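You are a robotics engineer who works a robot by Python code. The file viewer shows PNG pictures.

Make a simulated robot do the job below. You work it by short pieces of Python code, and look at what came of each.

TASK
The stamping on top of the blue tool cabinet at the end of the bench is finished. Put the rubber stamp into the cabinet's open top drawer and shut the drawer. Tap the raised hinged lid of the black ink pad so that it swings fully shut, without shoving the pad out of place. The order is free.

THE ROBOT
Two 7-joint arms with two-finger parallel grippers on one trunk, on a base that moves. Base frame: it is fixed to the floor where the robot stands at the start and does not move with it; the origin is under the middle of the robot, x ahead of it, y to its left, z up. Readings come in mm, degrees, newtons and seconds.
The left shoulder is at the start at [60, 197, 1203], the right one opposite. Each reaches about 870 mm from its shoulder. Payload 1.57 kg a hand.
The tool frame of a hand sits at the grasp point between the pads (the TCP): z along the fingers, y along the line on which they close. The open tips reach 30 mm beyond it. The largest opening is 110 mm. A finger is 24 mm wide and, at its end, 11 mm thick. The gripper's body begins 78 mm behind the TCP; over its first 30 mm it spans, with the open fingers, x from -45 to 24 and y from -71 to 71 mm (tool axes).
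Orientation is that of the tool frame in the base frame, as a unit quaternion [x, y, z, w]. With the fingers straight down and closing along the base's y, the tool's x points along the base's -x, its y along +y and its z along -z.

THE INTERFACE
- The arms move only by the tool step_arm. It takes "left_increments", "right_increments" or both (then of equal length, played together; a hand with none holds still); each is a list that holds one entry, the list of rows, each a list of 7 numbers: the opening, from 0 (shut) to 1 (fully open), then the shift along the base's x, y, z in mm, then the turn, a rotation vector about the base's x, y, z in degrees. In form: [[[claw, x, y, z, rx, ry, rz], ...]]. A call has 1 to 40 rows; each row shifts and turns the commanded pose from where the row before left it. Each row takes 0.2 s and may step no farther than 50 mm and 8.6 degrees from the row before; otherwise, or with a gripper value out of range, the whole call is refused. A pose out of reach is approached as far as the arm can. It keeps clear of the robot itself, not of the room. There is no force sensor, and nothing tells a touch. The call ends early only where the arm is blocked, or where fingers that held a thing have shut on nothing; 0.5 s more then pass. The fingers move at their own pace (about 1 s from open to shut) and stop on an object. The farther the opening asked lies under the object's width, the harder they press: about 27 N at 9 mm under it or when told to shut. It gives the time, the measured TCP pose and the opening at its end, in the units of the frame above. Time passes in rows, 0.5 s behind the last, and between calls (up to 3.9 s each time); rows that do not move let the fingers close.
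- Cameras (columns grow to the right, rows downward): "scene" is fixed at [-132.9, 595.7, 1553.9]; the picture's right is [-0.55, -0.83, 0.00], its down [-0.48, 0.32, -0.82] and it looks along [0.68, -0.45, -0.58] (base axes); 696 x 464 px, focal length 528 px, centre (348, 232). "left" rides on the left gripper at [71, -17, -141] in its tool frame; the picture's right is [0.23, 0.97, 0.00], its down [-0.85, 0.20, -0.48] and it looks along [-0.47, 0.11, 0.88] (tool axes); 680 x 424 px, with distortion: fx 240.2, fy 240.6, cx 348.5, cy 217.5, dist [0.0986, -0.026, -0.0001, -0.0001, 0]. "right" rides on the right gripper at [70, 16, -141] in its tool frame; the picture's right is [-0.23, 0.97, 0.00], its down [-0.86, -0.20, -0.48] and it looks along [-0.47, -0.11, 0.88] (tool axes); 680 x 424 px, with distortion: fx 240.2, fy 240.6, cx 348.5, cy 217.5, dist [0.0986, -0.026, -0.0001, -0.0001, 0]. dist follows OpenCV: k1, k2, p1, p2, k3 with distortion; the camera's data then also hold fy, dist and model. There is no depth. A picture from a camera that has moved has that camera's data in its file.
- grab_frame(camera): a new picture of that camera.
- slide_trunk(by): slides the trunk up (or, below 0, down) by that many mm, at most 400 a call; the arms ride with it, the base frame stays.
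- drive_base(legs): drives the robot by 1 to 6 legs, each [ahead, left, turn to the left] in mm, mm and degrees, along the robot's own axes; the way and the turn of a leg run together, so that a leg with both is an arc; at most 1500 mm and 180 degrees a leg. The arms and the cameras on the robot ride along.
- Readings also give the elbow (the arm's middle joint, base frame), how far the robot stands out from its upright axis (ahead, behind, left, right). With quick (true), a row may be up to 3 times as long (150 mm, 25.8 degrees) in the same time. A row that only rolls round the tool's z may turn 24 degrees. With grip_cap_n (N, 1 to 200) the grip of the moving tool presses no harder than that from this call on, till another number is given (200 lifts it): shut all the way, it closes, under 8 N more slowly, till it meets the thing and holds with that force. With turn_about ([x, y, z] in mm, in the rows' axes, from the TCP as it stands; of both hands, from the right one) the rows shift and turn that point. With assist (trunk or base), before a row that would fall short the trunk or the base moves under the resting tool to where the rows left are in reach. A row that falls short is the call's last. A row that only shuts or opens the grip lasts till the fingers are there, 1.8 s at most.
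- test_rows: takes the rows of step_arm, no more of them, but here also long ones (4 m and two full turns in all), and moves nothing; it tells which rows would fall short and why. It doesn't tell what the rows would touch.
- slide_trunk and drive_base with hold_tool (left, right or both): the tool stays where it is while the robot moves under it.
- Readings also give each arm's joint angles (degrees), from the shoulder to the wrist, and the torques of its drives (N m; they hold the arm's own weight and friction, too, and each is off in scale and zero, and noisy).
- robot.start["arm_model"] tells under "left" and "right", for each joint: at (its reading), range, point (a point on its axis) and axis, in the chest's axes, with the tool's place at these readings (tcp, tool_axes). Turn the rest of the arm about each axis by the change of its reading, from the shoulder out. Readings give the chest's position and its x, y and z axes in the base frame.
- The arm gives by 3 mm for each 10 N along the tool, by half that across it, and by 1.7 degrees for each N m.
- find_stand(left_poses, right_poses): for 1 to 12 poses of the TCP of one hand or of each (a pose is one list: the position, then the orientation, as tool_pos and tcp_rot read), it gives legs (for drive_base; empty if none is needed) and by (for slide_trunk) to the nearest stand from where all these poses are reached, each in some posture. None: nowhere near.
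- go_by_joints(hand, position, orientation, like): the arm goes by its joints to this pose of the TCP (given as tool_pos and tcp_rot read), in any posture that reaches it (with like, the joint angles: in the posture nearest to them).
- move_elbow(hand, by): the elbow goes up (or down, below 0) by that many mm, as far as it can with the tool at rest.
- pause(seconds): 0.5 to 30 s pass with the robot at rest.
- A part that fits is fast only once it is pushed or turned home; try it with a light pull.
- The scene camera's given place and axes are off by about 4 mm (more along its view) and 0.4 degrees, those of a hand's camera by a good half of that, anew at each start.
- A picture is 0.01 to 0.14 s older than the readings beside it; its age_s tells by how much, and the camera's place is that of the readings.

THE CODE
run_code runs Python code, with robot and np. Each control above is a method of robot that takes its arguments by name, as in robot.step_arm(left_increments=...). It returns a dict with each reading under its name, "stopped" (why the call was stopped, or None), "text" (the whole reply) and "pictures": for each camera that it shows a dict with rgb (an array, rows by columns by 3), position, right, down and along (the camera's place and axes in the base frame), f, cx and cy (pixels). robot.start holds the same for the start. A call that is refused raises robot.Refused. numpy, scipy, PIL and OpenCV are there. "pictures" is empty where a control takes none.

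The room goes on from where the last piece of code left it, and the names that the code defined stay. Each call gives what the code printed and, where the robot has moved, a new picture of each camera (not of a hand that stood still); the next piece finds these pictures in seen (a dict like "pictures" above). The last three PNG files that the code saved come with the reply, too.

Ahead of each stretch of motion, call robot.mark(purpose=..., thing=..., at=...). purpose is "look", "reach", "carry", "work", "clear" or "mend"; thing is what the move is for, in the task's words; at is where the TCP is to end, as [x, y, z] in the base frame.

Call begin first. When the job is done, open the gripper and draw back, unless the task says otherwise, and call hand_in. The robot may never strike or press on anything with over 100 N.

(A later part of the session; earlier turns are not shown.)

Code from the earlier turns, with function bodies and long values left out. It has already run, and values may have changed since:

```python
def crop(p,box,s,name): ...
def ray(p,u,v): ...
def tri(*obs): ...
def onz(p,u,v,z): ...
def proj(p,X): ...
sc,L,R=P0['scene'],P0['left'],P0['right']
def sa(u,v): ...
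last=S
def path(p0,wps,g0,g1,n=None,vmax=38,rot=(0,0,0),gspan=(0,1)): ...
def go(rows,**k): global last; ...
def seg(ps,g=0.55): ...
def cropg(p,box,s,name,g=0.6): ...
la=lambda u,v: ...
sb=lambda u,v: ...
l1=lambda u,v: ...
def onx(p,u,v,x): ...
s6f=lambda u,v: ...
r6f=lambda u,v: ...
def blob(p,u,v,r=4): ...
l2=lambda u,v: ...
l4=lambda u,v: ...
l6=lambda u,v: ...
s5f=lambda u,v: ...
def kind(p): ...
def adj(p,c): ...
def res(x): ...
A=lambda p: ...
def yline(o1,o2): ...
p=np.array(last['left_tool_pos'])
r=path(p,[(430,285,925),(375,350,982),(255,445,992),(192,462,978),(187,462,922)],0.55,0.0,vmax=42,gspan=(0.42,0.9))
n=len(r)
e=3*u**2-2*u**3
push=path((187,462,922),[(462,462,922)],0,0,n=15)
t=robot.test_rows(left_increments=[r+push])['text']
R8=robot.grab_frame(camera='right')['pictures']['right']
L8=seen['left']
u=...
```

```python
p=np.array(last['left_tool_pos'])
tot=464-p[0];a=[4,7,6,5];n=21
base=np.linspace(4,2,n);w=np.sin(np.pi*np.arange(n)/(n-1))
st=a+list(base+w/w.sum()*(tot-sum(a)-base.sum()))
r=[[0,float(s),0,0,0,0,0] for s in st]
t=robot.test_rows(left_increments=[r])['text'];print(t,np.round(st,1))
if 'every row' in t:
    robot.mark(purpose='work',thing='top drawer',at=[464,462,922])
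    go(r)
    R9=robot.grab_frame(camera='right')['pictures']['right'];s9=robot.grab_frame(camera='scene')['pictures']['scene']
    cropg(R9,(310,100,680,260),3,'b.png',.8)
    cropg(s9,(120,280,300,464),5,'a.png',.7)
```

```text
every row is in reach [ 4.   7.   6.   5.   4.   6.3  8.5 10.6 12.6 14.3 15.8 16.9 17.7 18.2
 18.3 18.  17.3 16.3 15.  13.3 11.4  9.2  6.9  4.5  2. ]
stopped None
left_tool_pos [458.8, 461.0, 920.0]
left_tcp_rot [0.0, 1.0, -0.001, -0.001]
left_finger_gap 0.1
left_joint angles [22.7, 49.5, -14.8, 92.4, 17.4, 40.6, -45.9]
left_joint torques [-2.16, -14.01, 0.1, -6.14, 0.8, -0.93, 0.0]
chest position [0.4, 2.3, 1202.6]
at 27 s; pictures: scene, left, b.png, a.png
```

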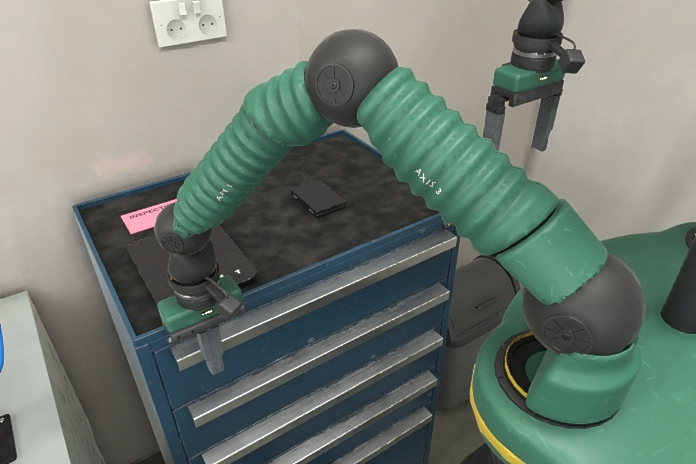

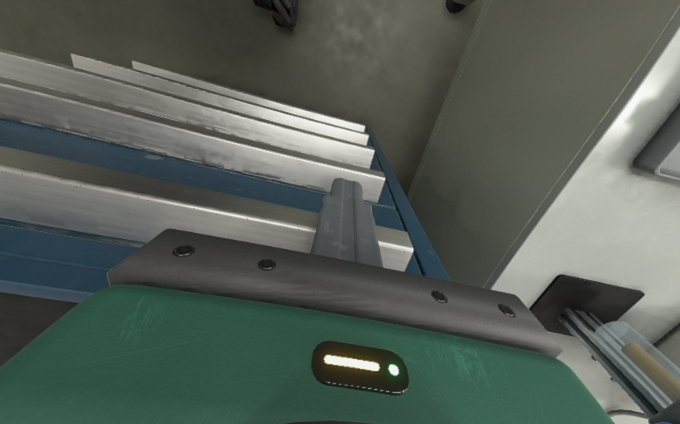

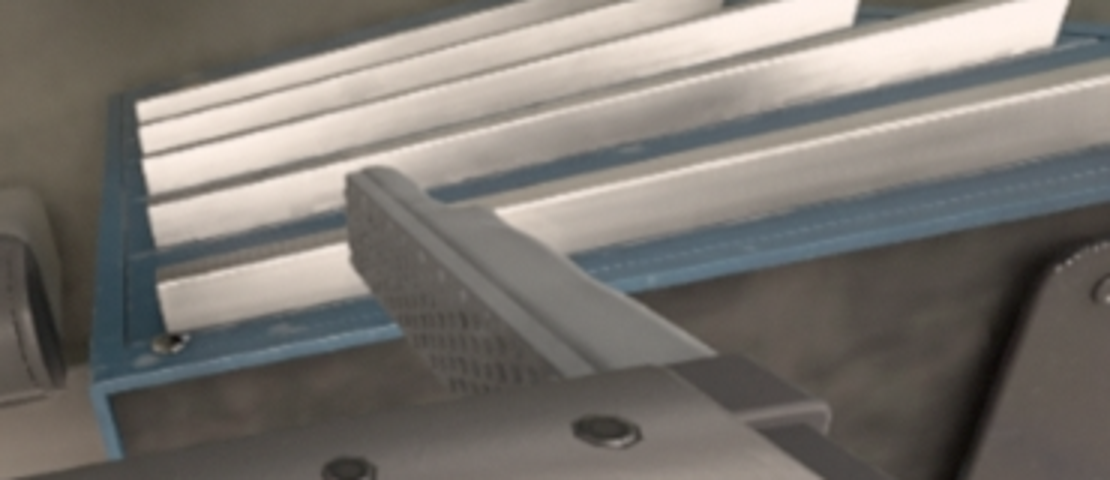

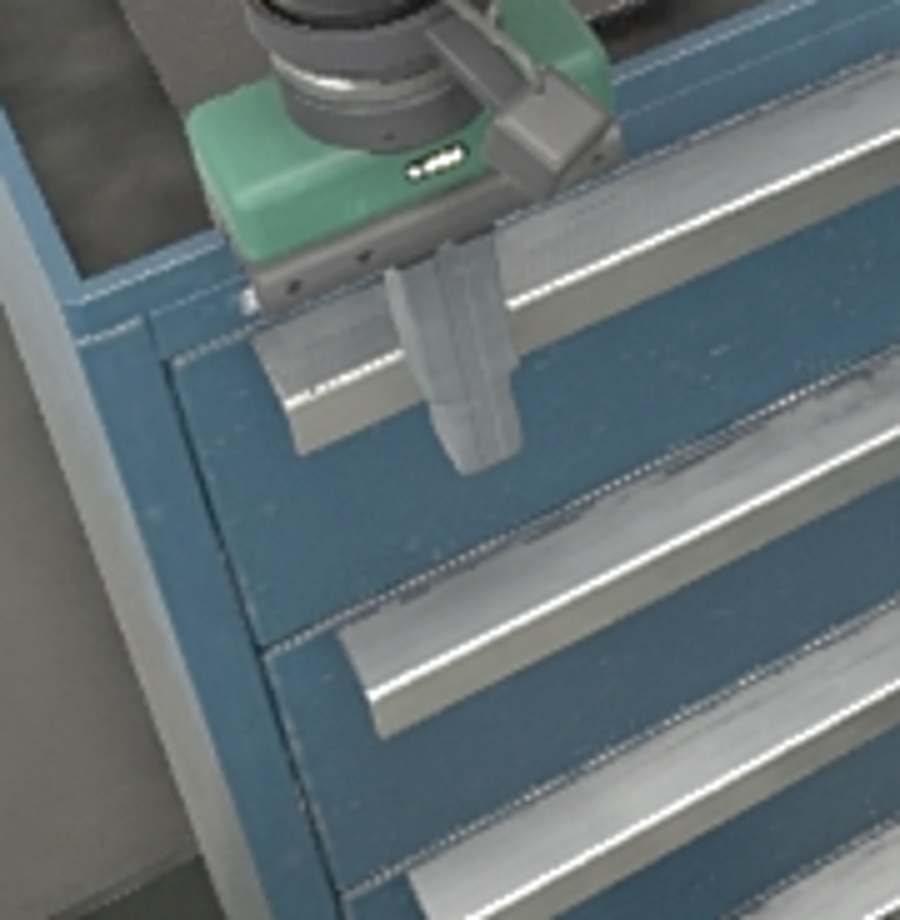

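```python
L9=seen['left']
def ony(p,u,v,y):
    o,d=ray(A(p),u,v);return (o+d*(y-o[1])/d[1]).round(1)
cropg(L9,(340,110,460,290),6,'a.png',.8)
s9f=lambda u,v:(120+u/5-.5,280+v/5-.5)
for a,b in [((288,405),(414,248)),((368,698),(386,178))]:
    print(tri((A(s9),*s9f(*a)),(A(L9),*b)))
for q in [(414,248),(386,178),(375,149),(369,135),(365,126)]:print(ony(L9,*q,505))
cropg(s9,(140,335,230,464),8,'b.png',.7)
```

```text
(array([471.3, 511.3, 927.4]), [0.1, 0.1])
(array([471.9, 512.2, 780.6]), [0.4, 0.4])
[463.2 505.  940.6]
[462.5 505.  813.1]
[461.1 505.  681.9]
[461.9 505.  554.7]
[463.3 505.  420. ]
at 27 s; pictures: a.png, b.png
```

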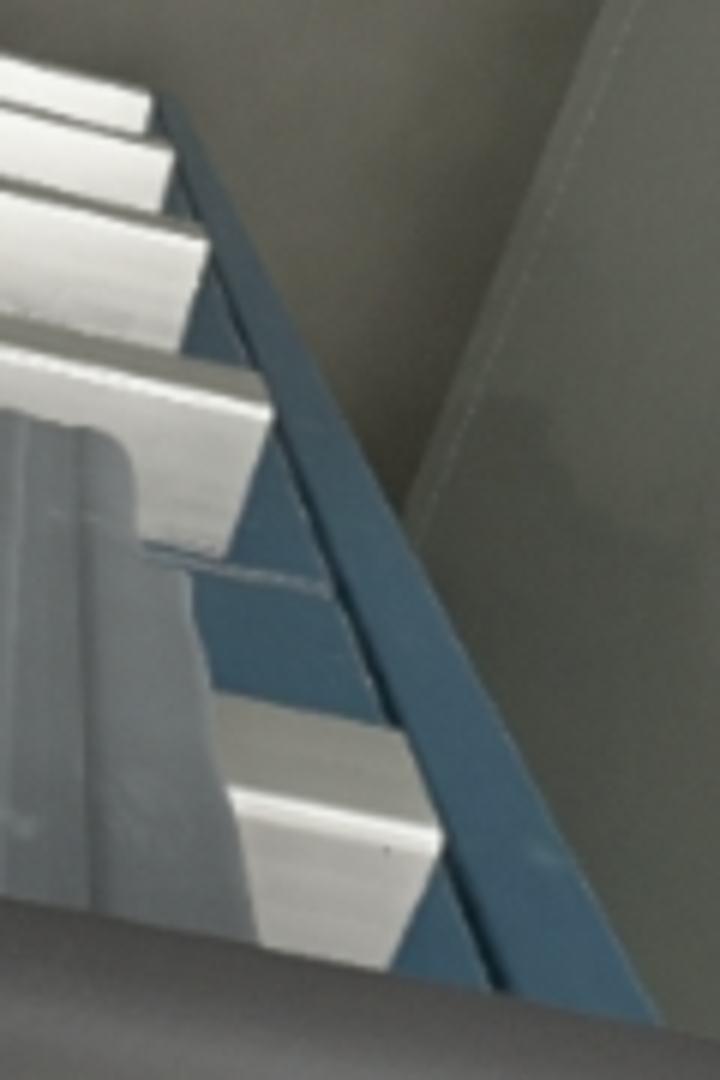

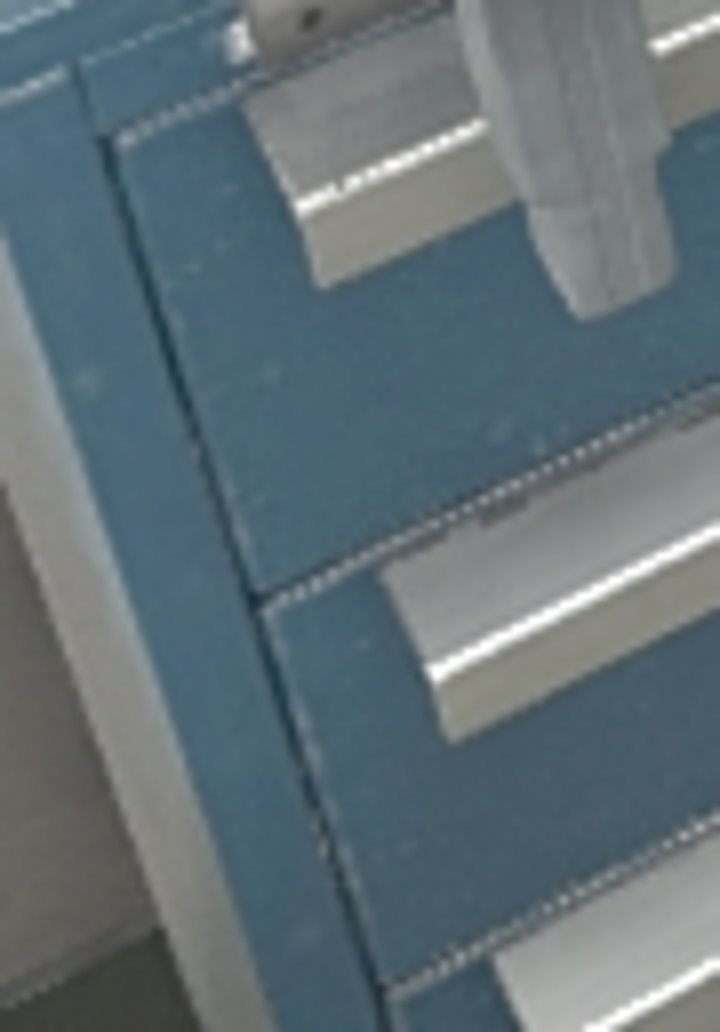

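```python
p=np.array(last['left_tool_pos'])
robot.mark(purpose='clear',thing='top drawer',at=[370,460,1010])
go(path(p,[(415,461,935),(365,460,1010)],0,1,n=7,gspan=(0.25,1)))
s10=robot.grab_frame(camera='scene')['pictures']['scene']
cropg(s10,(100,160,480,464),3,'a.png',.7)
```

```text
stopped None
left_tool_pos [370.3, 460.6, 1012.3]
left_tcp_rot [0.001, 1.0, 0.0, 0.002]
left_finger_gap 110.2
left_joint angles [25.7, 27.9, -17.9, 111.5, 12.6, 42.3, -51.1]
left_joint torques [0.57, -9.38, -0.48, -3.53, -0.01, 0.07, -0.06]
chest position [1.3, 1.8, 1202.5]
at 29 s; pictures: scene, left, a.png
```

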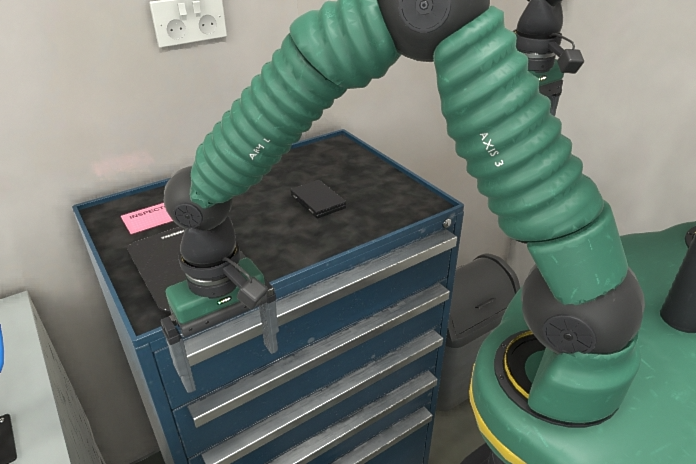

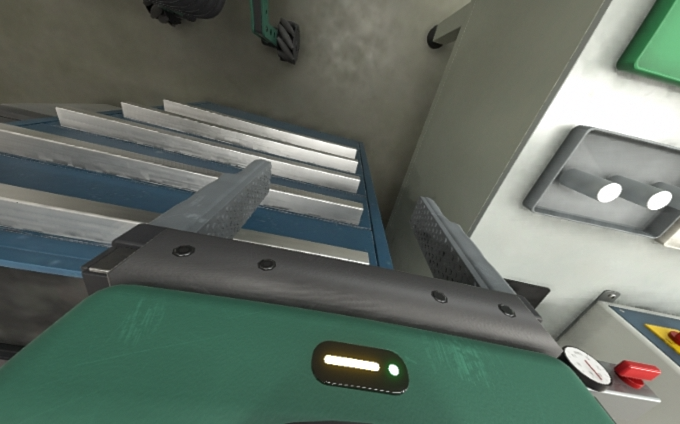

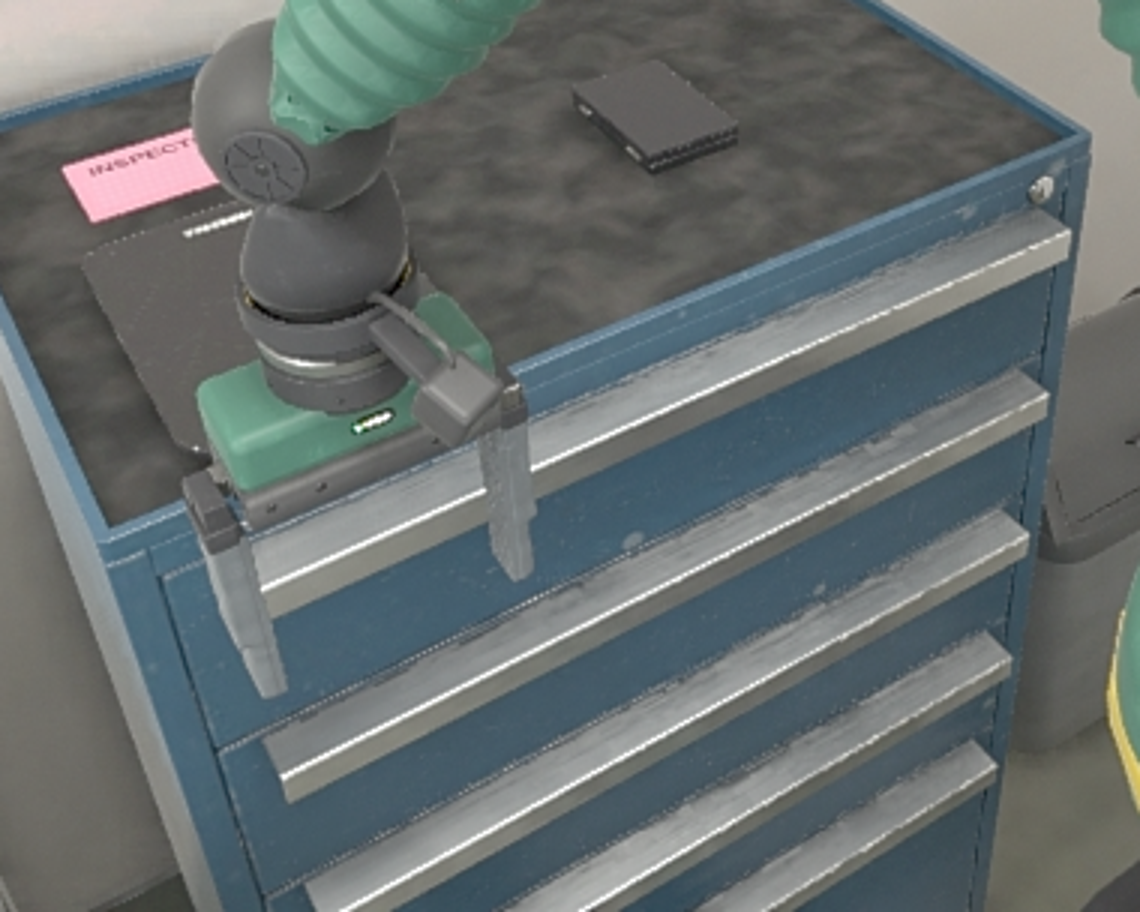

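Request:
hand_in()

```text
Handed in.
```

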